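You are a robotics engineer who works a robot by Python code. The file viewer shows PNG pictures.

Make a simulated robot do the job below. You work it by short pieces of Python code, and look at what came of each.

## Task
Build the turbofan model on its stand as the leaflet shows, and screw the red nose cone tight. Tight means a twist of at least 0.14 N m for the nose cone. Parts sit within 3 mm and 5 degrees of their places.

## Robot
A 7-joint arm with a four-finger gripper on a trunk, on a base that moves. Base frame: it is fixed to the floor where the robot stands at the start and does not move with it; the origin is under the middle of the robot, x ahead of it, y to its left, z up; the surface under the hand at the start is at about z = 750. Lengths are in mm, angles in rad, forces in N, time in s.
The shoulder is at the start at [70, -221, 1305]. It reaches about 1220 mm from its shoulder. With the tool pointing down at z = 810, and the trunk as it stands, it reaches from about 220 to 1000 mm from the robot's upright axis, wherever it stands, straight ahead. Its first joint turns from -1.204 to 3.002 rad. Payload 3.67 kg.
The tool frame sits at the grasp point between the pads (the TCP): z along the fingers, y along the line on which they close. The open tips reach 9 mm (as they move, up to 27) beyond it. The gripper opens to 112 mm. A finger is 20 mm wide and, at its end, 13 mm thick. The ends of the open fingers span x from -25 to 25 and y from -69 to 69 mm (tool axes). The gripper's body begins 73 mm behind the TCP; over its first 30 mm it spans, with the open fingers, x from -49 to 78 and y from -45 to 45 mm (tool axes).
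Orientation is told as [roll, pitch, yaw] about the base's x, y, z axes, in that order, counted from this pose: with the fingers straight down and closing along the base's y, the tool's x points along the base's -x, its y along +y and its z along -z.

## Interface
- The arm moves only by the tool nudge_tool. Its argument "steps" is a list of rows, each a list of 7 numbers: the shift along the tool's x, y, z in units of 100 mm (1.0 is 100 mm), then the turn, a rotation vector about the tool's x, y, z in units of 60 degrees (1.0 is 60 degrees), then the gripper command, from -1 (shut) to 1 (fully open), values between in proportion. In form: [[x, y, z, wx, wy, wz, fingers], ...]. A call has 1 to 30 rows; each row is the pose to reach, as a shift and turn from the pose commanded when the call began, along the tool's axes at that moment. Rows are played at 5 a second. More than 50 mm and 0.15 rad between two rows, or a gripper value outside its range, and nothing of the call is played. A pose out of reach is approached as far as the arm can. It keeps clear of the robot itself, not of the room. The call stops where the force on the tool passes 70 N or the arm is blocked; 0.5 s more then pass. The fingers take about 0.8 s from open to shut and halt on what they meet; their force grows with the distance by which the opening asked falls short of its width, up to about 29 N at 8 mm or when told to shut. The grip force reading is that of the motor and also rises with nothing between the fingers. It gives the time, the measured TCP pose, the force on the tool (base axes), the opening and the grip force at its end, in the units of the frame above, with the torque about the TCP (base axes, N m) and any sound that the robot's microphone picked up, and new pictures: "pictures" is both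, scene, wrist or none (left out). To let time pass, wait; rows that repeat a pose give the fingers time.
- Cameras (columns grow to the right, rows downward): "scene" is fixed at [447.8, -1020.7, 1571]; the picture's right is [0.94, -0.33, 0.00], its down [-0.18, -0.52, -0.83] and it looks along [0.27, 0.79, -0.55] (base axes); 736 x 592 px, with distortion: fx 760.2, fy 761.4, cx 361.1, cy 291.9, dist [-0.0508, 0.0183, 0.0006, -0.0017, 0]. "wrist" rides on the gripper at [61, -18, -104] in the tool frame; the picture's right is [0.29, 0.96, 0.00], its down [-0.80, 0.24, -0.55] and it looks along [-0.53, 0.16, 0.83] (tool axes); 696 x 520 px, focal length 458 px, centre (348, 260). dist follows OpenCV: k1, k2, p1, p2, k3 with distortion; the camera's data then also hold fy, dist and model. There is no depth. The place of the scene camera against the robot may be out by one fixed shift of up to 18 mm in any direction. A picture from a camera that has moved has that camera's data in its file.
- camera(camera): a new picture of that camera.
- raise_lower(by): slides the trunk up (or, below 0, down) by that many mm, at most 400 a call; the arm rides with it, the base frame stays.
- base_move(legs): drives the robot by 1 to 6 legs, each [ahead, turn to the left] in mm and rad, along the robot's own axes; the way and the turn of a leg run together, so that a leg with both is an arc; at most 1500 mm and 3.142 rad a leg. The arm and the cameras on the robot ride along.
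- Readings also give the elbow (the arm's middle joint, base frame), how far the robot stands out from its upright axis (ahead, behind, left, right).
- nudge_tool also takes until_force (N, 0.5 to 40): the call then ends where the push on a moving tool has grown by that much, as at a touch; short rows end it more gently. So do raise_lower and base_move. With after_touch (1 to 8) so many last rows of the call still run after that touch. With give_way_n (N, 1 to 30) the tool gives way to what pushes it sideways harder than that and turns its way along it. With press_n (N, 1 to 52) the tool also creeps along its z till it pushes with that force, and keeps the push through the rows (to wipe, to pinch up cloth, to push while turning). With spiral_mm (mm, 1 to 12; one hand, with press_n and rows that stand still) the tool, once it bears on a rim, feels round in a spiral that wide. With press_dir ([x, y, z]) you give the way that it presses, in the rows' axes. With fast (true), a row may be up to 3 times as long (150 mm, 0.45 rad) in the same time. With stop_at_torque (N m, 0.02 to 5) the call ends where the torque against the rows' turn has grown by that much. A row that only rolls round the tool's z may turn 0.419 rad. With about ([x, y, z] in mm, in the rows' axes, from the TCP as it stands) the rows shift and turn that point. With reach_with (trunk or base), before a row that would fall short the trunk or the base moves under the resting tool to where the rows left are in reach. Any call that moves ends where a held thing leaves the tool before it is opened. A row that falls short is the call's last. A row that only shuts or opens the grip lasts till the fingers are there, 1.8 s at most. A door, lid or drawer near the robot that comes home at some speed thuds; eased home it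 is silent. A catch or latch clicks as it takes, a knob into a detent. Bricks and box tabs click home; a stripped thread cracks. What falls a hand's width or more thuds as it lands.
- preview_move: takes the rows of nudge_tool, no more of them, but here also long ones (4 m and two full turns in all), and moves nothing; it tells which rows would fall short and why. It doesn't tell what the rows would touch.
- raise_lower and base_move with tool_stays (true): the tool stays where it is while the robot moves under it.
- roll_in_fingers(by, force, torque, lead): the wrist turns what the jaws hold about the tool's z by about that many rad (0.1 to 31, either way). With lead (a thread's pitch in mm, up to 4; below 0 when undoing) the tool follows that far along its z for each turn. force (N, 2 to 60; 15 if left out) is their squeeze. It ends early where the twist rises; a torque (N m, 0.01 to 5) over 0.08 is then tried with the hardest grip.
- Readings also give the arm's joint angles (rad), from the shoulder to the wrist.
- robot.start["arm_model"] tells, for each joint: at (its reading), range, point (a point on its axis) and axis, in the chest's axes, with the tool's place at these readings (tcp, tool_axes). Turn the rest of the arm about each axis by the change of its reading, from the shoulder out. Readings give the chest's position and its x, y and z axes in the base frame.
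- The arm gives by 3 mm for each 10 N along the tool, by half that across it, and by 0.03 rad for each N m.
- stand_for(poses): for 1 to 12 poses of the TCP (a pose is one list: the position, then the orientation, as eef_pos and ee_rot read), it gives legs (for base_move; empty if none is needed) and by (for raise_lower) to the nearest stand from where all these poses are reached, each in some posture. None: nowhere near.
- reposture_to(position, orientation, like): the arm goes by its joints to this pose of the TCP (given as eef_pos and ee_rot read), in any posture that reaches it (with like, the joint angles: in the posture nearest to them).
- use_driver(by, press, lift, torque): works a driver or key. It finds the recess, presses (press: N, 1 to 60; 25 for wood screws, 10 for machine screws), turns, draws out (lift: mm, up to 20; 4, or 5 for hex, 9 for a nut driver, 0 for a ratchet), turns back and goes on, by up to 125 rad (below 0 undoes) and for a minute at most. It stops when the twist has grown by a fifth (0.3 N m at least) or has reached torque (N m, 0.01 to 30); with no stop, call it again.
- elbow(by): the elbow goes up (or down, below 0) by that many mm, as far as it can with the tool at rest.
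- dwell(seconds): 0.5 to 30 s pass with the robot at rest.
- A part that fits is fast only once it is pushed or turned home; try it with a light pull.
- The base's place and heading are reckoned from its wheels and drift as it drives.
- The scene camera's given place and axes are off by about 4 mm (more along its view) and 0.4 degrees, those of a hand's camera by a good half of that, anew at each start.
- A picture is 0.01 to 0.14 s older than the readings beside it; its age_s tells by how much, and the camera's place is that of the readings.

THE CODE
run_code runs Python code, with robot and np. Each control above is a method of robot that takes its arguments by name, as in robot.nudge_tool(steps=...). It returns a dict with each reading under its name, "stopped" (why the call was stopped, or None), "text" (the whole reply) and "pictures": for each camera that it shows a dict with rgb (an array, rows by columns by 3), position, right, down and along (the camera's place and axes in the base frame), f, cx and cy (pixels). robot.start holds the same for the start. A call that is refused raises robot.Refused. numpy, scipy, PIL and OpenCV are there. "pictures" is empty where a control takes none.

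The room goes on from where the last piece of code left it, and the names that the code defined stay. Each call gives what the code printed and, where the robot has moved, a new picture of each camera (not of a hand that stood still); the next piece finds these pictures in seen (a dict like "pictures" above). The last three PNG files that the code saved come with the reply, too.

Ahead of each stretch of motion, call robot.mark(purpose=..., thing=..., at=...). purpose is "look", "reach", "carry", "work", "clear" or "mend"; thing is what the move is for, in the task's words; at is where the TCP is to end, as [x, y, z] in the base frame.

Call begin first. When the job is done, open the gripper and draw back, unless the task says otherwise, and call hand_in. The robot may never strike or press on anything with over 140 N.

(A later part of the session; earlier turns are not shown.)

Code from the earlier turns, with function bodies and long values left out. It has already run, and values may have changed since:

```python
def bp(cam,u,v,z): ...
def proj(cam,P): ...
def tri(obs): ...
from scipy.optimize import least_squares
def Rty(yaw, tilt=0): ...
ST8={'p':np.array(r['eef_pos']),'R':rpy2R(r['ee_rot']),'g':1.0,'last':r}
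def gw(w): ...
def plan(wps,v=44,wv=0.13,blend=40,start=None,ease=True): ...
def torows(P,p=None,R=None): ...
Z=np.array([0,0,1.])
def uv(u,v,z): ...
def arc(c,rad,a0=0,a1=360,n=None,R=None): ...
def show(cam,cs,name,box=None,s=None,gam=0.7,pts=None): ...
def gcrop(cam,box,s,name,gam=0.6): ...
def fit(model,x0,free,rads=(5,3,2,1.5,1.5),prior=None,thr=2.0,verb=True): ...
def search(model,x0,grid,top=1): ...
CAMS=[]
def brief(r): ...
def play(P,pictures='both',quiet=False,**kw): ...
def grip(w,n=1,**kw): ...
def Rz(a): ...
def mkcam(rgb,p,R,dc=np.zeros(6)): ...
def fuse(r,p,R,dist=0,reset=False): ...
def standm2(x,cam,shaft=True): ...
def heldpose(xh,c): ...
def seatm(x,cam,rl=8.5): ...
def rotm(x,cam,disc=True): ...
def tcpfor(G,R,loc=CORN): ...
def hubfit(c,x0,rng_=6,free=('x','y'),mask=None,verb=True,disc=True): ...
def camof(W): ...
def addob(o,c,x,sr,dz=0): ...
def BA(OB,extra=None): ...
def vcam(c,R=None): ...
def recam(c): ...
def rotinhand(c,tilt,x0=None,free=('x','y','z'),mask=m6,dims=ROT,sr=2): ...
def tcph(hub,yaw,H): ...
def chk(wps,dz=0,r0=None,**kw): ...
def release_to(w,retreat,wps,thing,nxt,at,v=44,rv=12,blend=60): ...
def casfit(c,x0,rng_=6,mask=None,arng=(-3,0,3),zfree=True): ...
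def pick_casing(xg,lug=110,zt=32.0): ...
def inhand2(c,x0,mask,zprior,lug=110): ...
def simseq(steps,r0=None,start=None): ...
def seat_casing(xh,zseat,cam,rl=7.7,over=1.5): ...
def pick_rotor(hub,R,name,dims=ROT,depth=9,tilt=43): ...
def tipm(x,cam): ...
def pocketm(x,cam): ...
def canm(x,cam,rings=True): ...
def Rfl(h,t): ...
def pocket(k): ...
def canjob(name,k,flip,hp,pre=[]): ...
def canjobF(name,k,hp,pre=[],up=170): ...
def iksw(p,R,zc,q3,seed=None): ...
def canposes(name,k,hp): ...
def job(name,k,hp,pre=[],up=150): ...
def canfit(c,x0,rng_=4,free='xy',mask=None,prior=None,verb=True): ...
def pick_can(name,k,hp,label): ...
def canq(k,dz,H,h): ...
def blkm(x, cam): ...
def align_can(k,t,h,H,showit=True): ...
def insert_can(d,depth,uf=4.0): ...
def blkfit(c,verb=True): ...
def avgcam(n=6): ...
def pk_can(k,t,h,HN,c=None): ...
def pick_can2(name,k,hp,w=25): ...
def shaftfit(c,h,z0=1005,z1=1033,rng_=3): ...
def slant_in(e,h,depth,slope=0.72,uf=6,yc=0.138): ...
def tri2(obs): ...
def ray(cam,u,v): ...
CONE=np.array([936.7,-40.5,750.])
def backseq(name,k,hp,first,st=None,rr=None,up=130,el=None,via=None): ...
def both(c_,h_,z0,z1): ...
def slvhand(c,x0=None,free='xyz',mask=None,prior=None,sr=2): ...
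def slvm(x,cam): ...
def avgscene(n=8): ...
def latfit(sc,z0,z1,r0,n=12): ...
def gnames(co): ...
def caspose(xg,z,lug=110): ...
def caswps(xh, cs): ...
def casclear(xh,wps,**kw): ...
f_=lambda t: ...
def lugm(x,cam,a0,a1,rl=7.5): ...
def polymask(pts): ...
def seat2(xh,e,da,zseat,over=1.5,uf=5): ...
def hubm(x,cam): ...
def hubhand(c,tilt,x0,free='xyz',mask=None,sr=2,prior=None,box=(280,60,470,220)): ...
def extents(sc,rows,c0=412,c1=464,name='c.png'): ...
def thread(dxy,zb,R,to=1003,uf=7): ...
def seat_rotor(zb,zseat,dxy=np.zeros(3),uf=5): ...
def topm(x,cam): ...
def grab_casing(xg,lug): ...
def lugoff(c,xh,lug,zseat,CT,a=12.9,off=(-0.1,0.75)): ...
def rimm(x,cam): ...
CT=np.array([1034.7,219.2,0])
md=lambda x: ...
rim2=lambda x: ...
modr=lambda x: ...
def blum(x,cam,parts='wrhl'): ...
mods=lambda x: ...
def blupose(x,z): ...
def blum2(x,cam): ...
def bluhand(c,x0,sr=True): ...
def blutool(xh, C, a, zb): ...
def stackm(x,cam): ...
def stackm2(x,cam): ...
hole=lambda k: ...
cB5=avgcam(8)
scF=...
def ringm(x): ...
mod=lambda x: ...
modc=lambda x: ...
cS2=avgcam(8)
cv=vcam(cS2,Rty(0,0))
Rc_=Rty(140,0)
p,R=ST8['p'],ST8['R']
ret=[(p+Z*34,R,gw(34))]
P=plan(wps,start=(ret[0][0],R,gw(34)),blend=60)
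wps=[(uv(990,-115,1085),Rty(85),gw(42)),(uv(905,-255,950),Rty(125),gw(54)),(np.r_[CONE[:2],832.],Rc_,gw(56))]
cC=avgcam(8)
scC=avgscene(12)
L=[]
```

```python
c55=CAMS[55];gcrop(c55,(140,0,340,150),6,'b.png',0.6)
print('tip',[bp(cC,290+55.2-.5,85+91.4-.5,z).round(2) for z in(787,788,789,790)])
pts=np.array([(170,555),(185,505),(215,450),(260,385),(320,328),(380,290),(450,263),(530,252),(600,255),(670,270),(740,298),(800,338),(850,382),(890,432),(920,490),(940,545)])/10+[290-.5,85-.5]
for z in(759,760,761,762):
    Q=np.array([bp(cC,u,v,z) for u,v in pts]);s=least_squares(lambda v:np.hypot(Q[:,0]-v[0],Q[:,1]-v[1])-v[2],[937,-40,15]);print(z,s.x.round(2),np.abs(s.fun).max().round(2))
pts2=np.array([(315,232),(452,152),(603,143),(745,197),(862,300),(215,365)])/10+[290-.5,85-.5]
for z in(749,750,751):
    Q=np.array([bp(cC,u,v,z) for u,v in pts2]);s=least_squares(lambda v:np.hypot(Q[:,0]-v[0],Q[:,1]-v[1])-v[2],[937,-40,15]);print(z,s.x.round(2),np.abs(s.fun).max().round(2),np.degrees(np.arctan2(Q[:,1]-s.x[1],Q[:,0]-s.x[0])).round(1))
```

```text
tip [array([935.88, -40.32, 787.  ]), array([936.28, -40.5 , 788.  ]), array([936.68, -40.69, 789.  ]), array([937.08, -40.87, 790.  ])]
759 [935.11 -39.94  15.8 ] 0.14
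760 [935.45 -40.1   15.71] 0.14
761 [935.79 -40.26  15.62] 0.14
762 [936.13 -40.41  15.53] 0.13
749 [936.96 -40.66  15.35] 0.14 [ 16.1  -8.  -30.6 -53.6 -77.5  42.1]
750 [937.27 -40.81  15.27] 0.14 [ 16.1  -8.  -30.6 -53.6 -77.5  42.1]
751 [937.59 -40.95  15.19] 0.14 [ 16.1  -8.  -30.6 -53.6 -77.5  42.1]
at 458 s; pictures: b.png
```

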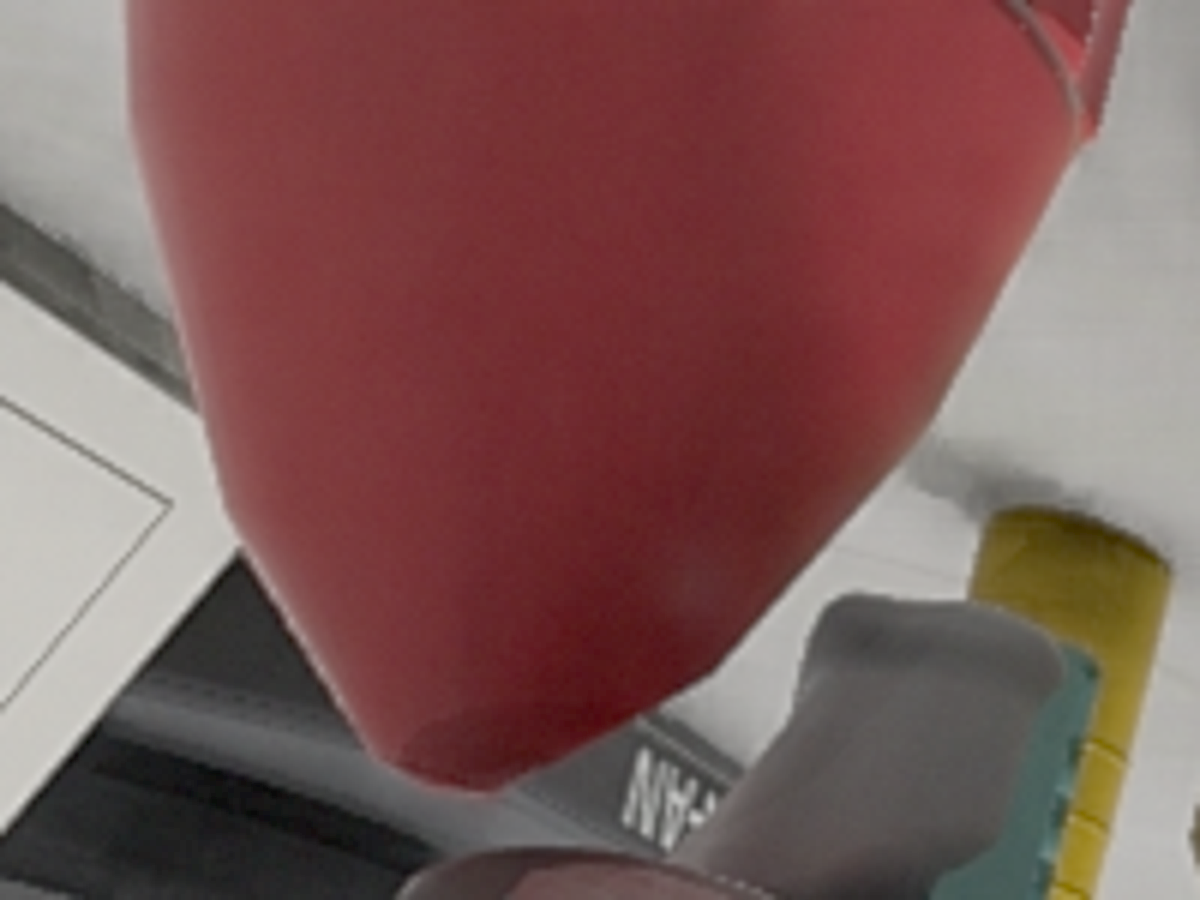

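```python
CN=np.array([936.9,-40.7,778.3])
robot.mark(purpose="reach",thing="red nose cone",at=CN.tolist())
P=plan([(CN+Z*16,Rc_,gw(44))],v=14,ease=False);P+=plan([(CN,Rc_,gw(42))],v=5,ease=False,start=P[-1])
r=play(P,until_force=6,pictures='wrist')
cC1=avgcam(6);gcrop(cC1,(260,110,430,310),6,'b.png',0.6)
if not r['stopped']:
    r=grip(None)
    cC2=avgcam(8);gcrop(cC2,(260,110,430,310),6,'a.png',0.6)
```

```text
t 460.9 p [937.26 -40.97 778.49] rpy [ -0.06   0.   139.99] inn [ 0.89 -0.67  0.48] [ 0.26 -0.22 -0.07] F [-0.1, 0.4, -0.3] T [-0.02, 0.01, 0.0] w 42.7 ff 0.0 elb [700.9, -432.9, 1146.2] q [2.176, 1.316, 0.7, 2.086, -1.585, -1.251, -1.333] sh 1084.0
t 461.7 p [937.05 -41.26 778.56] rpy [ -0.03   0.05 139.99] inn [-0.64 -0.91  0.2 ] [-0.33 -0.09 -0.01] F [-1.1, 1.0, 0.7] T [-0.03, 0.03, -0.02] w 27.9 ff 28.3 elb [700.6, -434.3, 1151.1] q [2.178, 1.312, 0.698, 2.086, -1.583, -1.258, -1.33] sh 1084.0
   > mean force: [-0.02, 0.27, 0.06]
at 462 s; pictures: scene, wrist, b.png, a.png
```

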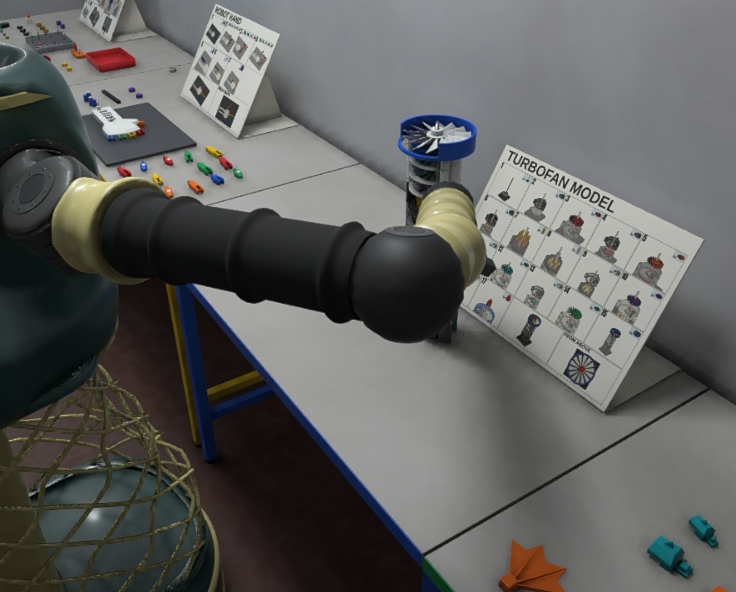

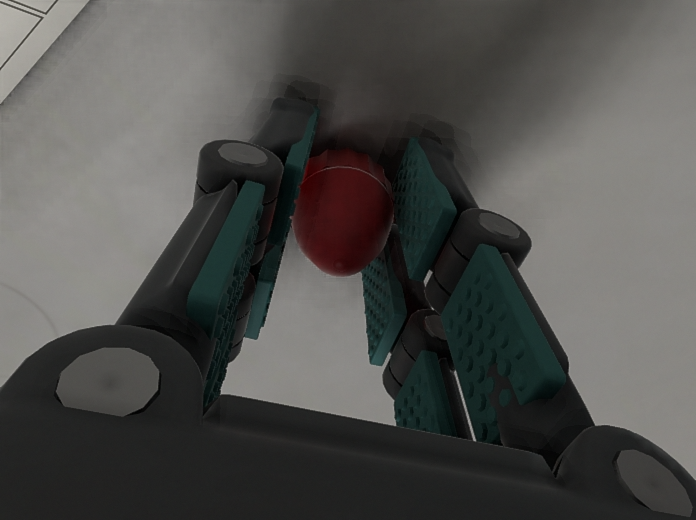

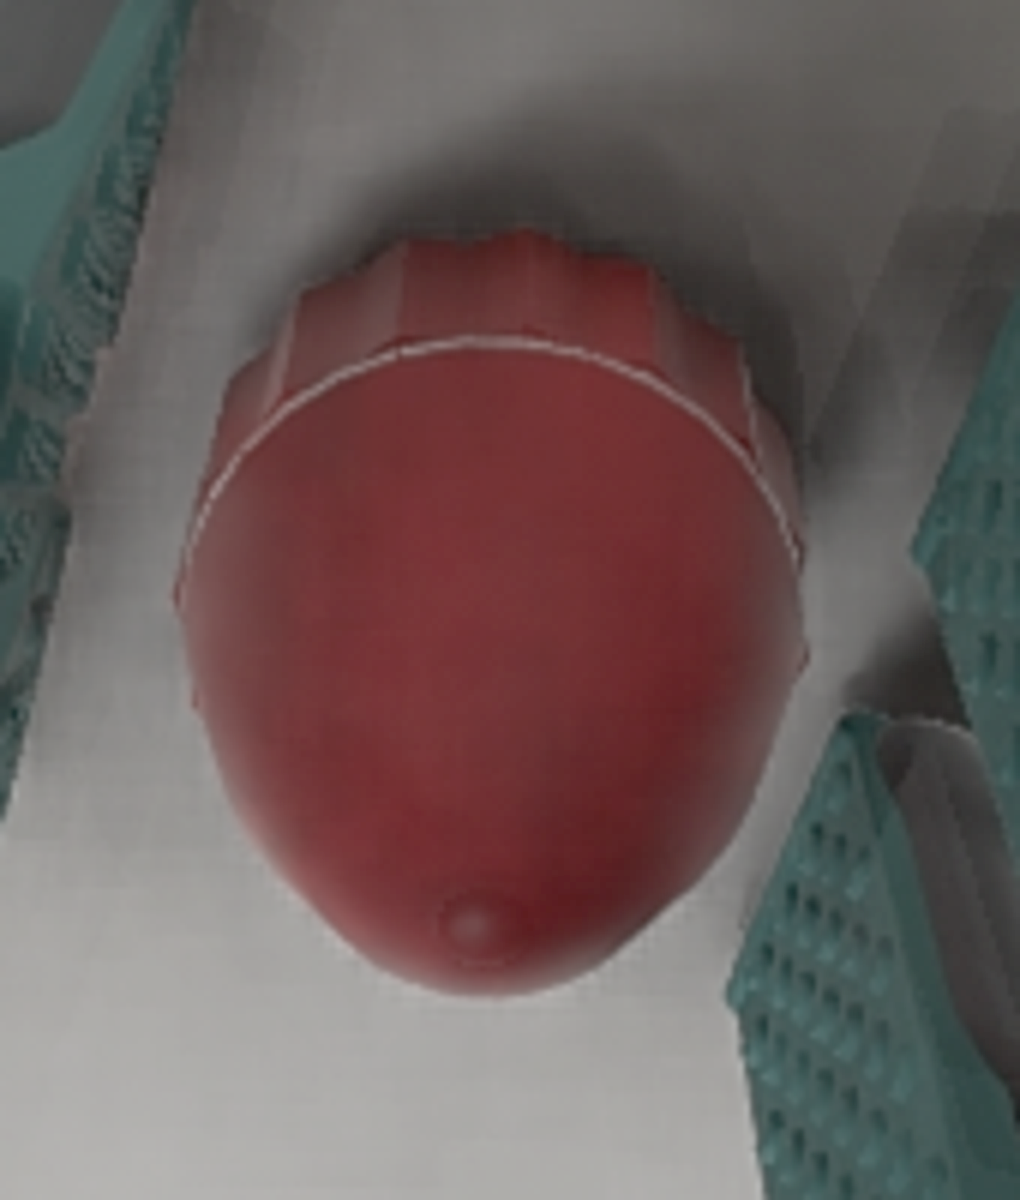

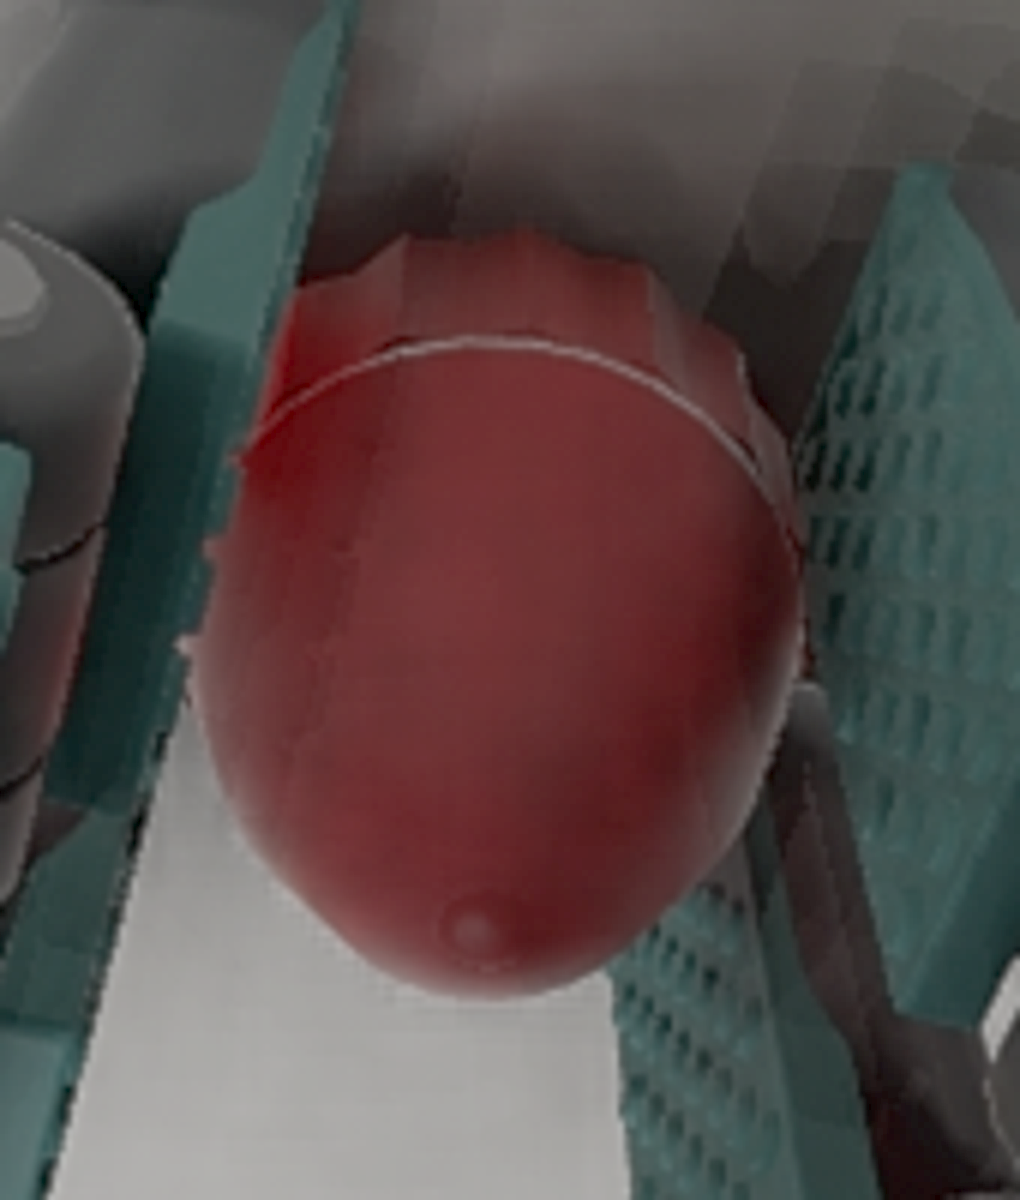

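```python
HC=28.6;p=ST8['p'];Rk=Rty(222)
T=np.array([1034.5,220.0,1046+HC])
wps=[(np.r_[p[:2],900.],Rty(152),None),(uv(965,-150,1095),Rty(195),None),(T+np.array([-14,-28,12]),Rk,None),(T,Rk,None)]
P=plan(wps,v=42,blend=70);print([(np.round(a[0]-Z*HC).tolist(),round(np.hypot(*(a[0]-CT)[:2]))) for a in P])
ok=all((a[0][2]-HC>1042) or np.hypot(*(a[0]-CT)[:2])>150 for a in P);print(ok);_=chk(wps,blend=70)
pv=robot.preview_move(steps=torows(P));print(pv['text'])
```

```text
[([937.0, -41.0, 772.0], 278), ([937.0, -41.0, 812.0], 278), ([938.0, -37.0, 851.0], 274), ([941.0, -27.0, 887.0], 263), ([946.0, -9.0, 921.0], 245), ([952.0, 13.0, 953.0], 223), ([958.0, 34.0, 985.0], 200), ([964.0, 55.0, 1017.0], 178), ([971.0, 78.0, 1042.0], 155), ([980.0, 102.0, 1057.0], 129), ([991.0, 129.0, 1063.0], 100), ([1004.0, 156.0, 1061.0], 70), ([1017.0, 183.0, 1059.0], 40), ([1028.0, 207.0, 1052.0], 14), ([1034.0, 220.0, 1046.0], 1)]
True
15 rows; elbow max (730, -411, 1305) min (569, -593, 1151) end (739, -398, 1305) q [ 2.2   0.75  1.09  1.64 -1.13 -1.52 -2.71] margins [0.59 1.16 1.48 0.41 1.3  0.43 0.29] err 0.0
every row is in reach
at 462 s; pictures: scene, wrist
```

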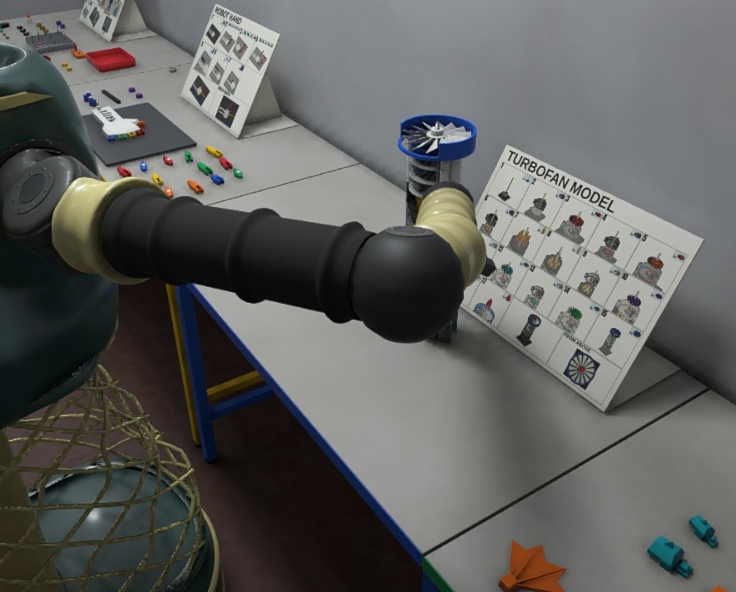

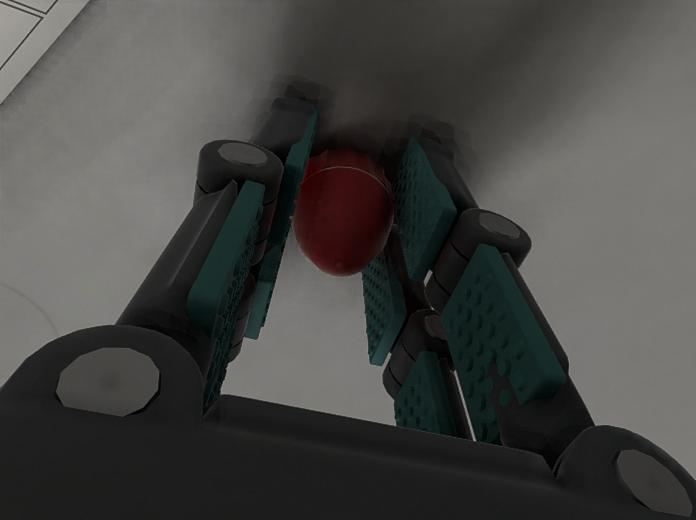

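```python
robot.mark(purpose="carry",thing="red nose cone",at=[1034.5,220.0,1034+HC])
r=play(P)
cK=avgcam(8);gcrop(cK,(260,60,430,310),5,'a.png',0.6)
scK=avgscene(12);gcrop(scK,(410,80,470,150),14,'b.png',0.7)
```

```text
t 465.8 p [1034.27  219.87 1074.52] rpy [  -0.02   -0.   -138.  ] inn [-0.38 -0.21 -0.13] [0.09 0.08 0.01] F [0.5, 0.3, -0.2] T [0.0, 0.04, -0.01] w 27.9 ff 28.8 elb [814.0, -208.3, 1303.5] q [2.196, 0.757, 1.087, 1.639, -1.133, -1.52, -2.712] sh 1084.0
at 466 s; pictures: scene, wrist, a.png, b.png
```

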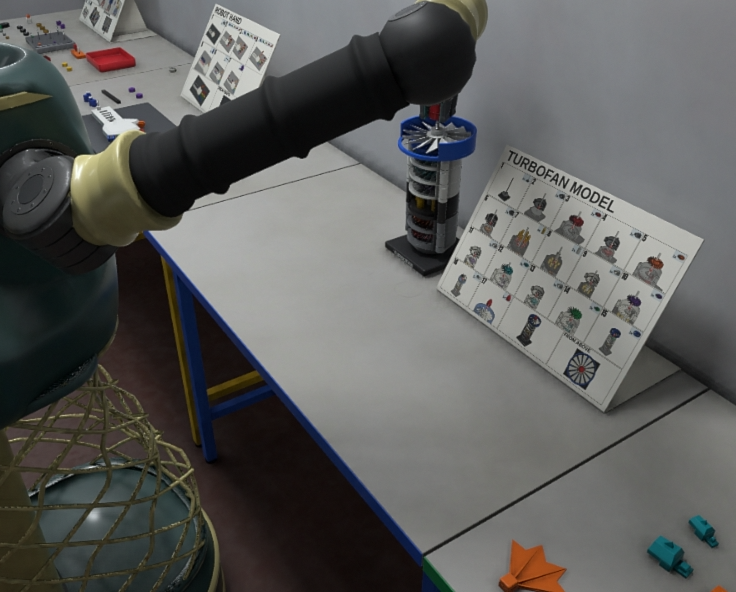

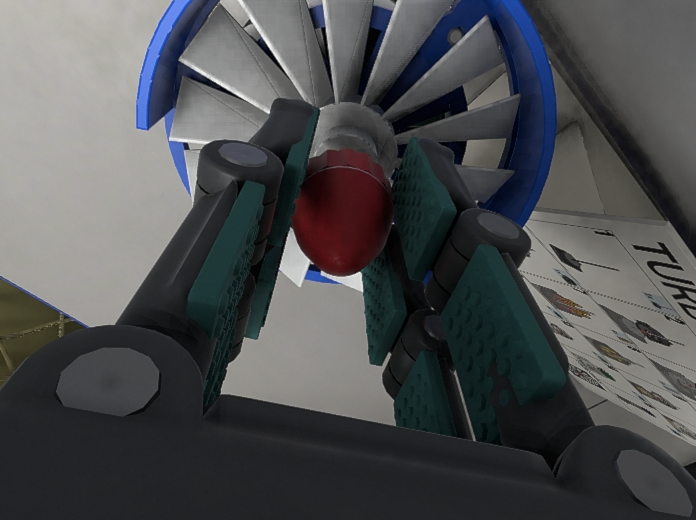

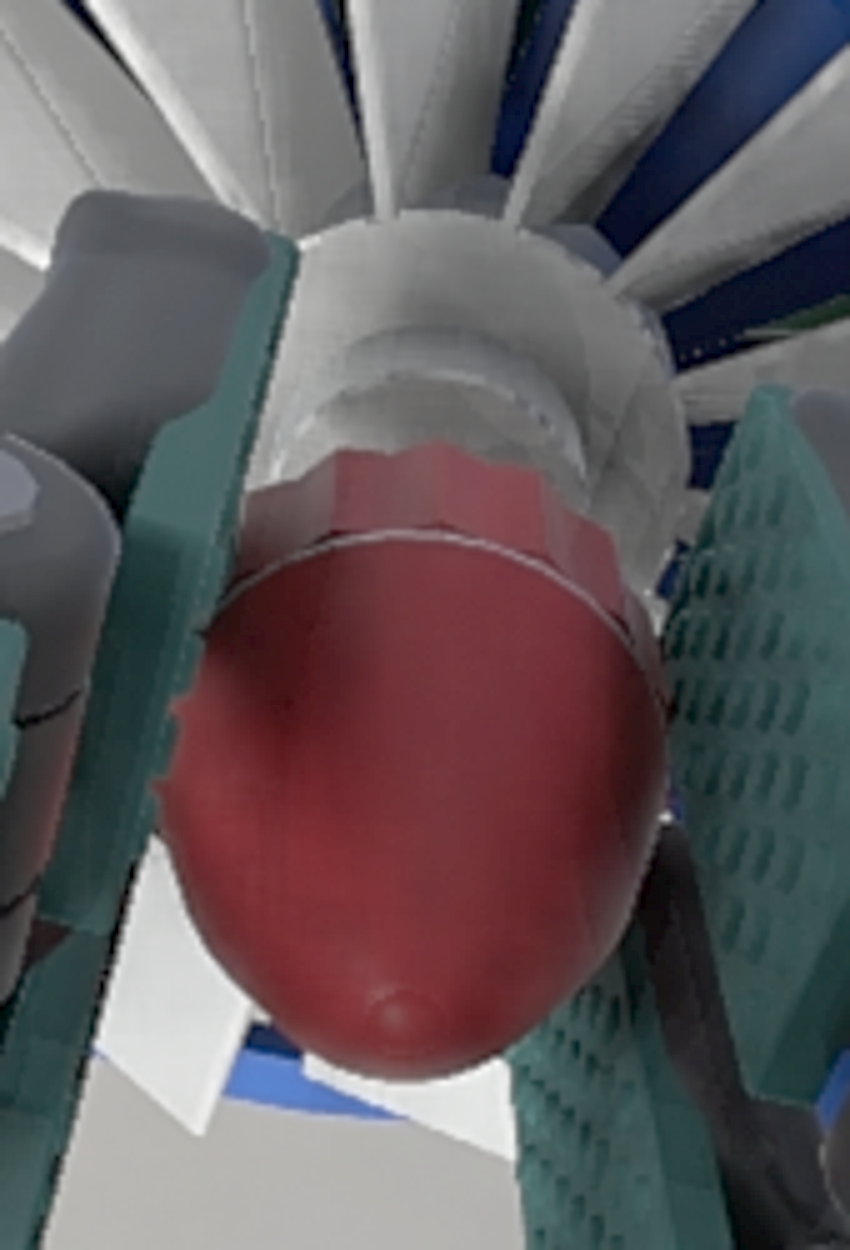

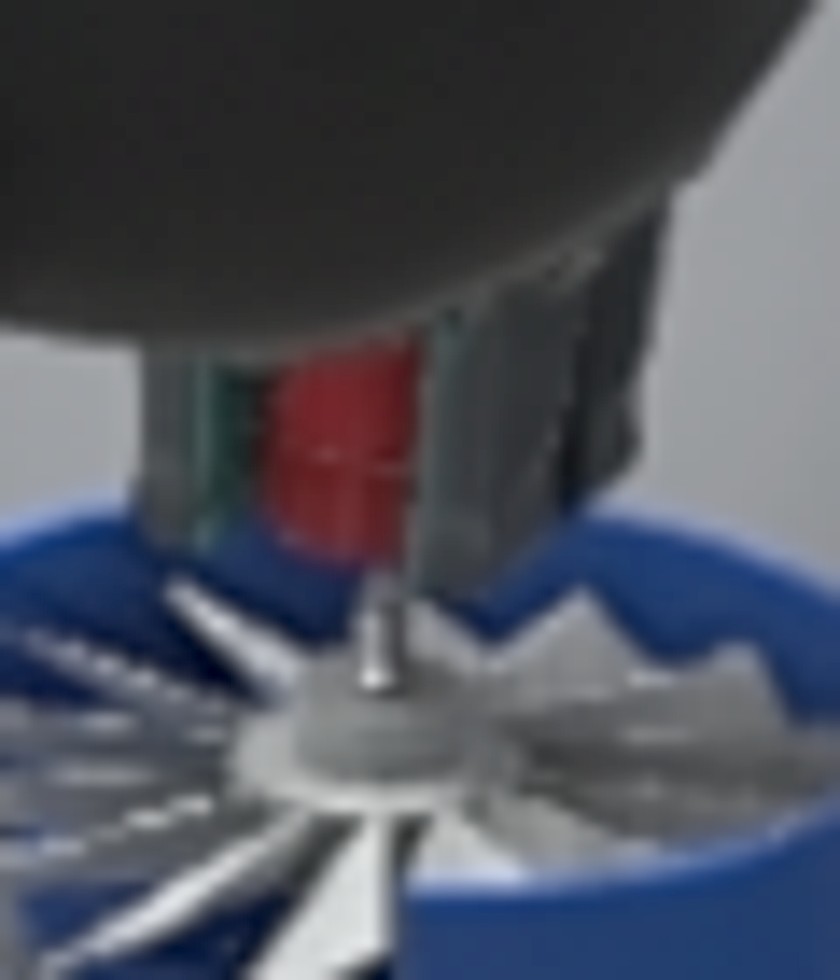

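```python
mk=polymask([(130,0),(570,0),(570,200),(535,228),(515,205),(490,205),(478,195),(470,150),(420,130),(325,100),(270,92),(245,135),(192,140),(190,215),(130,135)])|polymask([(300,268),(362,275),(362,290),(300,288)])
def ringm2(x):
    c=np.array([x['x'],x['y'],x['z']]);a=12.7
    return [arc(c+Z*33,74,a-122,a+122,200),arc(c+Z*33,70,a-122,a+122,200),arc(c+Z*5,74,a+128,a+150,16),arc(c+Z*5,74,a+200,a+225,16)]
xr=dict(x=1034.7,y=220.3,z=989.8);mod=lambda x:[(cK,ringm2(x),mk)]
xr=search(mod,xr,{'x':np.arange(-2,2.1,.5),'y':np.arange(-2,2.1,.5),'z':[-1,0,1]})
xr=fit(mod,xr,['x','y','z'],rads=(2,1.5,1.2),thr=1)
mkd=polymask([(322,96),(400,96),(400,160),(385,160),(372,148),(322,146)])
def discm(x):
    c=np.array([x['x'],x['y'],x['z']]);return [arc(c-Z*10.2,19.9,-40,110,50),arc(c,11.7,-20,100,30)]
xd=fit(lambda x:[(cK,discm(x),mkd)],dict(x=xr['x'],y=xr['y'],z=xr['z']+35.2),['x','y'],rads=(2.5,1.5,1.2),thr=1)
show(cK,ringm2(xr)+discm(xd),'a.png',box=(130,0,570,300),s=3,gam=0.7)
tp=tri([(cC,290+55.2-.5,85+91.4-.5),(cC1,260+476/6-.5,110+929/6-.5)]);print('tip',tp,cC1['p'])
cv=vcam(cK,Rty(0,0));print('tip in hand',[bp(cv,260+404/5-.5,60+1018/5-.5,z).round(2) for z in(9,10,11)])
pts=np.array([(222,606),(255,577),(300,551),(350,537),(400,533),(450,537),(500,549),(550,571),(590,598),(625,635),(652,680)])/5+[260-.5,60-.5]
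for z in(-18,-17,-16,-15):
    Q=np.array([bp(cv,u,v,z) for u,v in pts]);s=least_squares(lambda v:np.hypot(Q[:,0]-v[0],Q[:,1]-v[1])-v[2],[0,0,15]);print(z,s.x.round(2),np.abs(s.fun).max().round(2))
print(ST8['p'])
```

```text
search [(603, [0.5, -1.0, -1.0]), (601, [0.0, -1.5, 0.0]), (598, [0.5, -1.5, 0.0])]
{'x': (1035.09, 0.03), 'y': (218.99, 0.03), 'z': (989.39, 0.06)} n 182 / 432 med 0.27
{'x': (1034.91, 0.08), 'y': (219.24, 0.06)} n 37 / 80 med 0.35
tip (array([936.54, -40.39, 788.41]), [0.21678166390553663, 0.21678166390552692]) [937.26 -40.97 778.49]
tip in hand [array([1.11, 0.16, 9.  ]), array([ 0.45, -0.02, 10.  ]), array([-0.21, -0.2 , 11.  ])]
-18 [ 1.81  0.42 15.73] 0.15
-17 [ 1.29  0.28 15.6 ] 0.15
-16 [ 0.77  0.14 15.47] 0.15
-15 [ 0.25 -0.   15.34] 0.15
[1034.27  219.87 1074.52]
at 466 s; pictures: a.png
```

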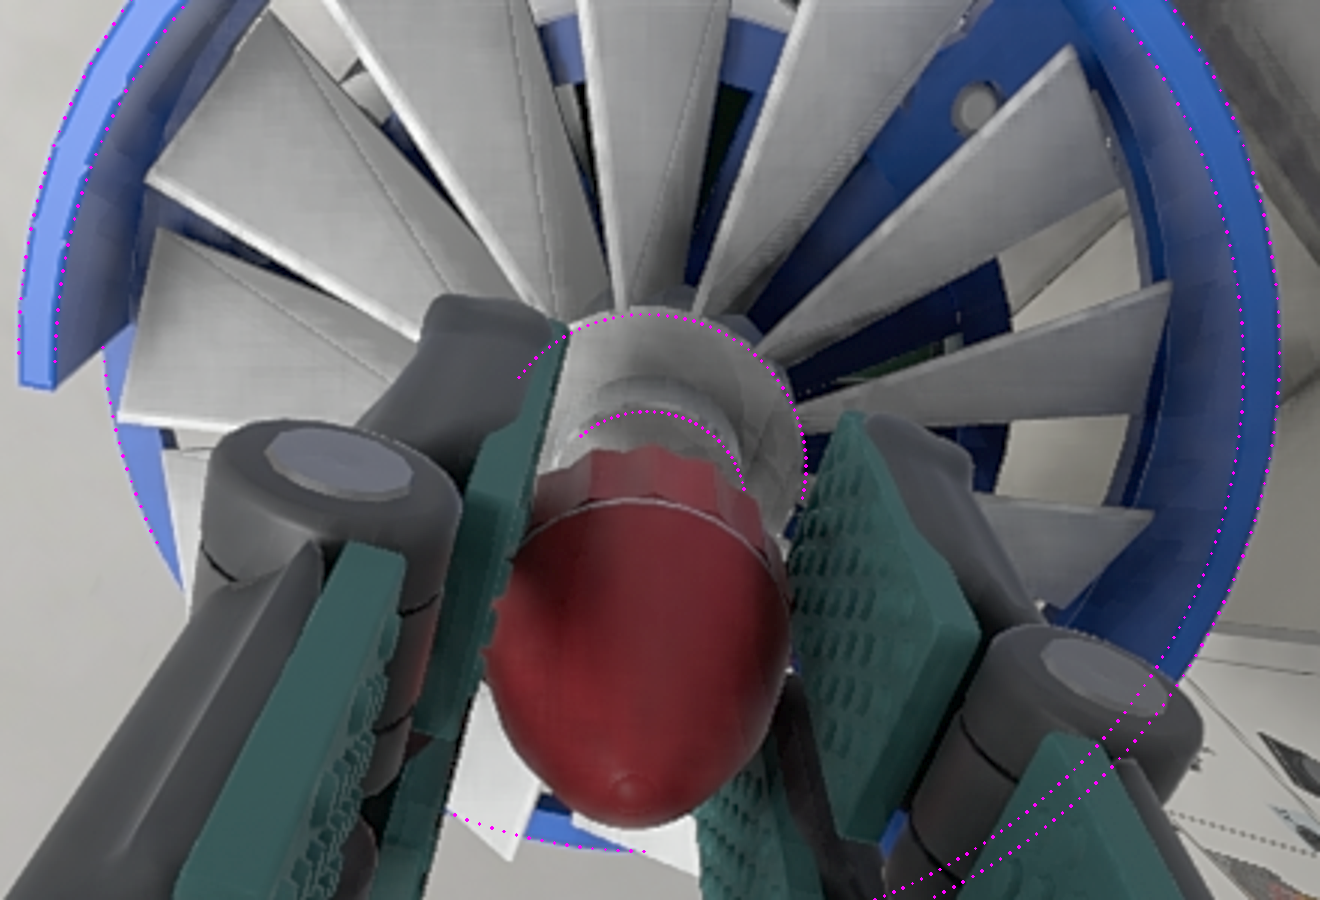

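```python
def discm(x):
    c=np.array([x['x'],x['y'],x['z']]);return [arc(c-Z*10.2,19.9,-40,110,60),arc(c,12.0,-20,100,30),arc(c-Z*10.2,12.0,-10,90,20)]
mod=lambda x:[(cK,discm(x),mkd)]
xd=search(mod,dict(x=1035.3,y=219.7,z=1024.6),{'x':np.arange(-1.5,1.6,.25),'y':np.arange(-1.5,1.6,.25)})
xd=fit(mod,xd,['x','y'],rads=(1.2,1.0),thr=0.7)
show(cK,discm(xd),'a.png',box=(300,85,410,185),s=10,gam=1.0)
Pd=np.array([(305,238),(350,218),(425,208),(480,213),(540,232),(600,270),(650,325),(680,395),(688,460),(682,530)])/5+[260-.5,60-.5]
for z in(1013.4,1014.4,1015.4):
    Q=np.array([bp(cK,u,v,z) for u,v in Pd]);s=least_squares(lambda v:np.hypot(Q[:,0]-v[0],Q[:,1]-v[1])-19.95,[1035,220]);print(z,s.x.round(2),s.fun.round(2))
```

```text
search [(220, [0.0, 0.5]), (219, [0.5, 0.2]), (218, [-0.2, 0.5])]
{'x': (1035.18, 0.04), 'y': (220.15, 0.04)} n 78 / 110 med 0.25
1013.4 [1035.14  220.05] [-0.13  0.03 -0.01  0.02  0.05  0.04  0.08 -0.08 -0.19  0.09]
1014.4 [1035.21  220.32] [-0.18  0.   -0.01  0.03  0.08  0.07  0.1  -0.07 -0.21  0.03]
1015.4 [1035.28  220.59] [-0.23 -0.03 -0.01  0.05  0.1   0.1   0.12 -0.07 -0.23 -0.02]
at 466 s; pictures: a.png
```

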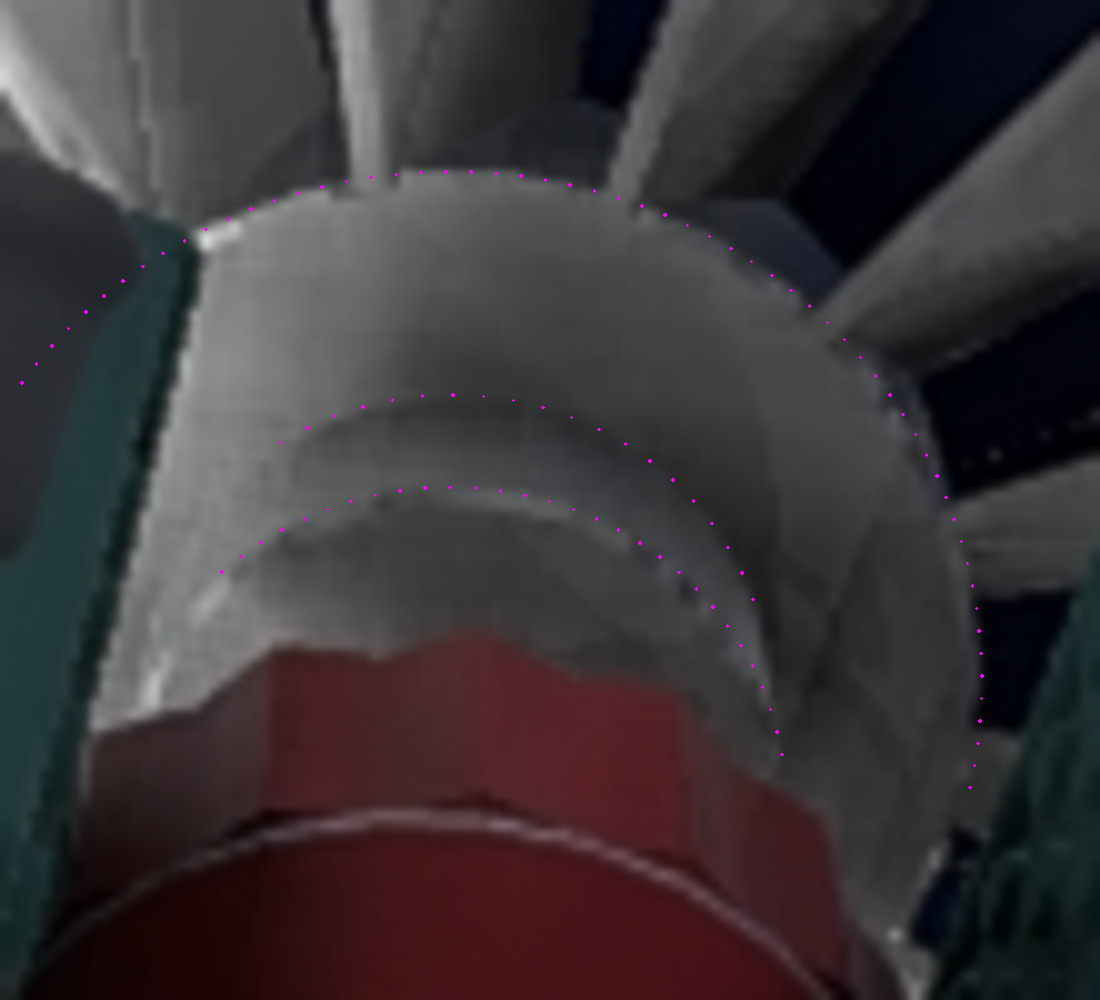

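```python
robot.mark(purpose="carry",thing="red nose cone",at=[1035.4,219.9,1033+HC])
p0_=ST8['p']+np.array([1.15,0.0,0]);R=Rk;z0_=ST8['p'][2]
P=plan([(p0_-Z*7.5,R,None)],v=2,ease=False);P+=[P[-1]];P+=plan([(p0_-Z*20,R,None)],v=1.0,ease=False,start=P[-1])
r=play(P,until_force=4);print('down',z0_-ST8['p'][2],'bottom',ST8['p'][2]-HC)
cK2=avgcam(8);gcrop(cK2,(260,60,430,310),5,'a.png',0.6)
scK=avgscene(12);gcrop(scK,(410,80,470,150),14,'b.png',0.7)
def ringz(c,x0,mk_,free='xyz',verb=True):
    mod=lambda x:[(c,ringm2(x),mk_)]
    x=search(mod,x0,{'x':np.arange(-1.5,1.6,.75),'y':np.arange(-1.5,1.6,.75),'z':[-2,-1,0,1,2]})
    return fit(mod,x,list(free),rads=(2,1.5,1.2),thr=1,verb=verb)
mkR=polymask([(0,0),(696,0),(696,300),(560,300),(535,228),(490,205),(470,150),(420,130),(325,100),(270,92),(245,135),(192,140),(190,215),(140,300),(0,300)])
x2=ringz(cK2,xr,mkR);print('ring rel. hand',np.array([x2['x'],x2['y'],x2['z']])-ST8['p'],'before',np.array([xr['x'],xr['y'],xr['z']])-cK['p'])
```

```text
t 469.4 p [1034.53  219.1  1057.75] rpy [   0.06   -0.07 -138.04] inn [-0.89 -0.78  3.24] [-0.09  0.01 -0.04] F [-0.3, -3.2, 0.2] T [-0.08, -0.06, 0.01] w 27.9 ff 28.8 elb [814.5, -209.2, 1301.8] q [2.185, 0.759, 1.073, 1.649, -1.145, -1.497, -2.709] sh 1084.0
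   > stopped in row 15: the force on the tool changed by as much as was asked; the commanded pose now lies on the row's line, as far along as the tool got
down 16.771047090933052 bottom 1029.1511546254098
search [(584, [-0.8, -0.8, 0.0]), (565, [-0.8, -0.8, 1.0]), (563, [0.0, 0.0, -1.0])]
{'x': (1034.67, 0.03), 'y': (218.57, 0.03), 'z': (989.19, 0.05)} n 174 / 432 med 0.28
ring rel. hand [  0.14  -0.52 -68.56] before [  0.82  -0.88 -85.13]
at 469 s; pictures: scene, wrist, a.png, b.png
```

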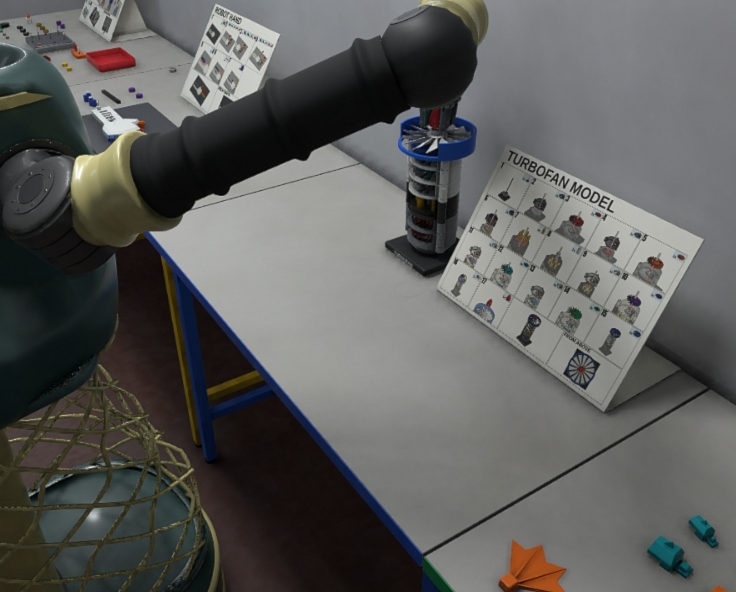

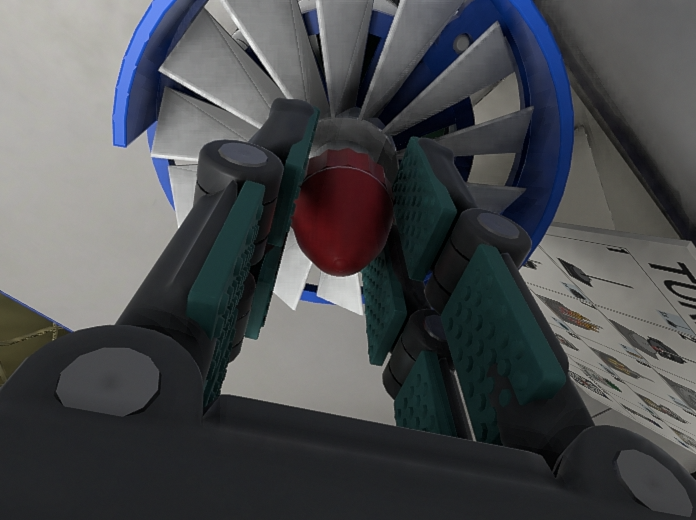

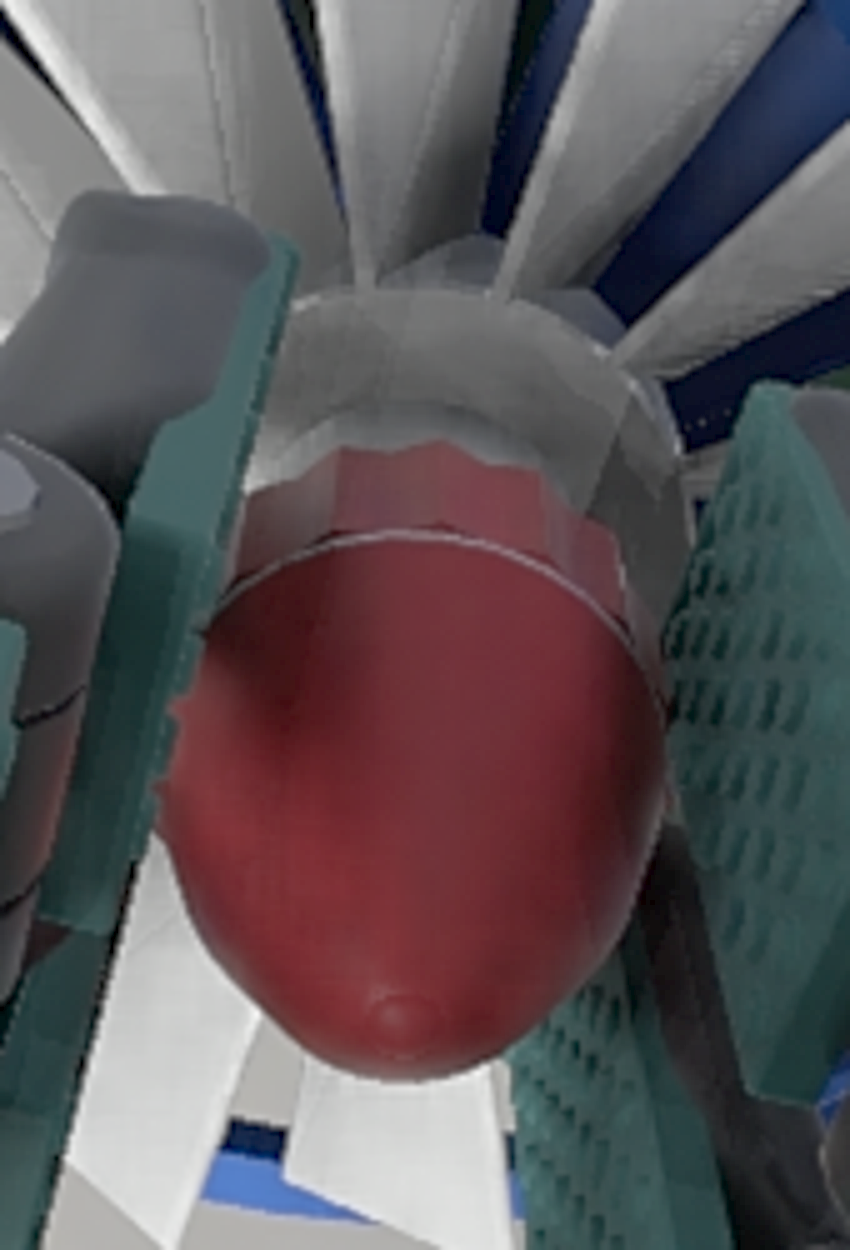

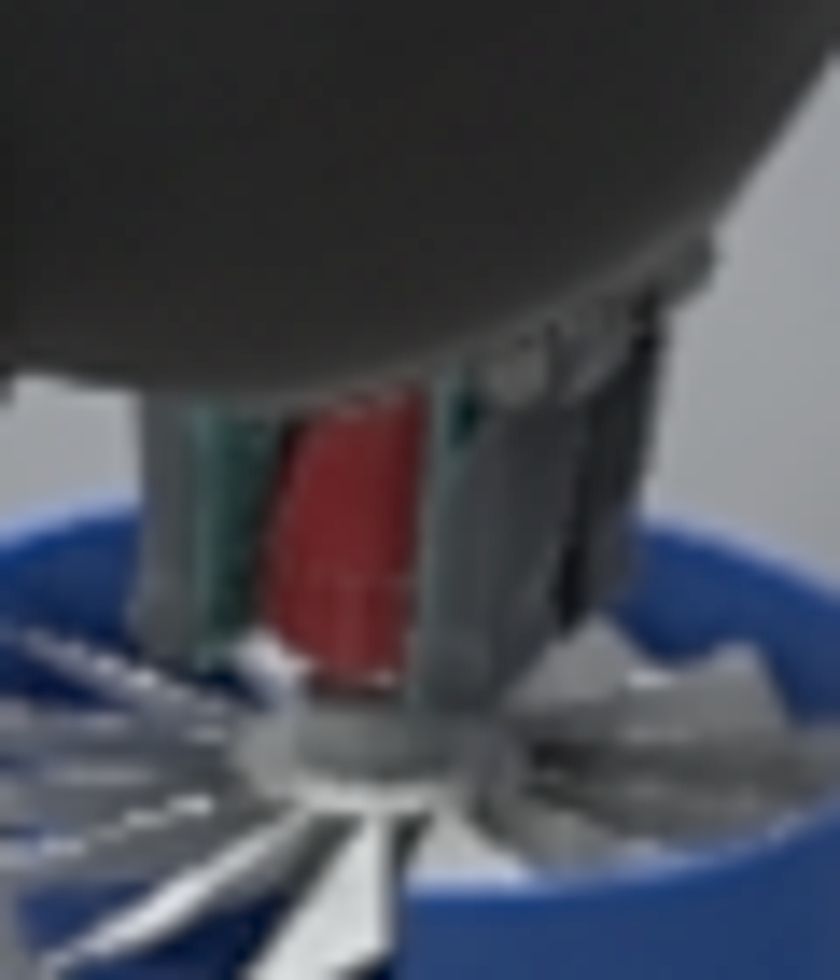

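```python
robot.mark(purpose="work",thing="red nose cone",at=[1034.5,218.7,1024.4+HC])
d=ST8['R'].T@np.array([-0.05,-0.45,0])/100
r=robot.nudge_tool(steps=[[float(d[0]),float(d[1]),0,0,0,0,-1]]*4,press_n=4,pictures='wrist');fuse(r,ST8['p'],ST8['R'],reset=True);brief(r)
cK3=avgcam(8);x3=ringz(cK3,x2,mkR);print('ring rel. hand',np.array([x3['x'],x3['y'],x3['z']])-ST8['p'])
gcrop(cK3,(260,60,430,310),5,'a.png',0.6)
```

```text
t 470.4 p [1034.48  219.11 1057.79] rpy [   0.08    0.02 -138.05] inn [-0.05  0.02  0.04] [ 0.05 -0.07 -0.01] F [0.5, -2.3, 3.5] T [-0.15, -0.13, -0.02] w 27.9 ff 29.1 elb [814.5, -209.2, 1301.8] q [2.185, 0.759, 1.073, 1.651, -1.145, -1.496, -2.707] sh 1084.0
   > mean force: [1.4, -1.97, 3.81]
search [(581, [0.0, 0.0, 0.0]), (565, [0.0, 0.0, 1.0]), (560, [0.0, 0.8, 0.0])]
{'x': (1034.65, 0.02), 'y': (218.62, 0.03), 'z': (989.21, 0.05)} n 175 / 432 med 0.26
ring rel. hand [  0.17  -0.5  -68.58]
at 470 s; pictures: scene, wrist, a.png
```

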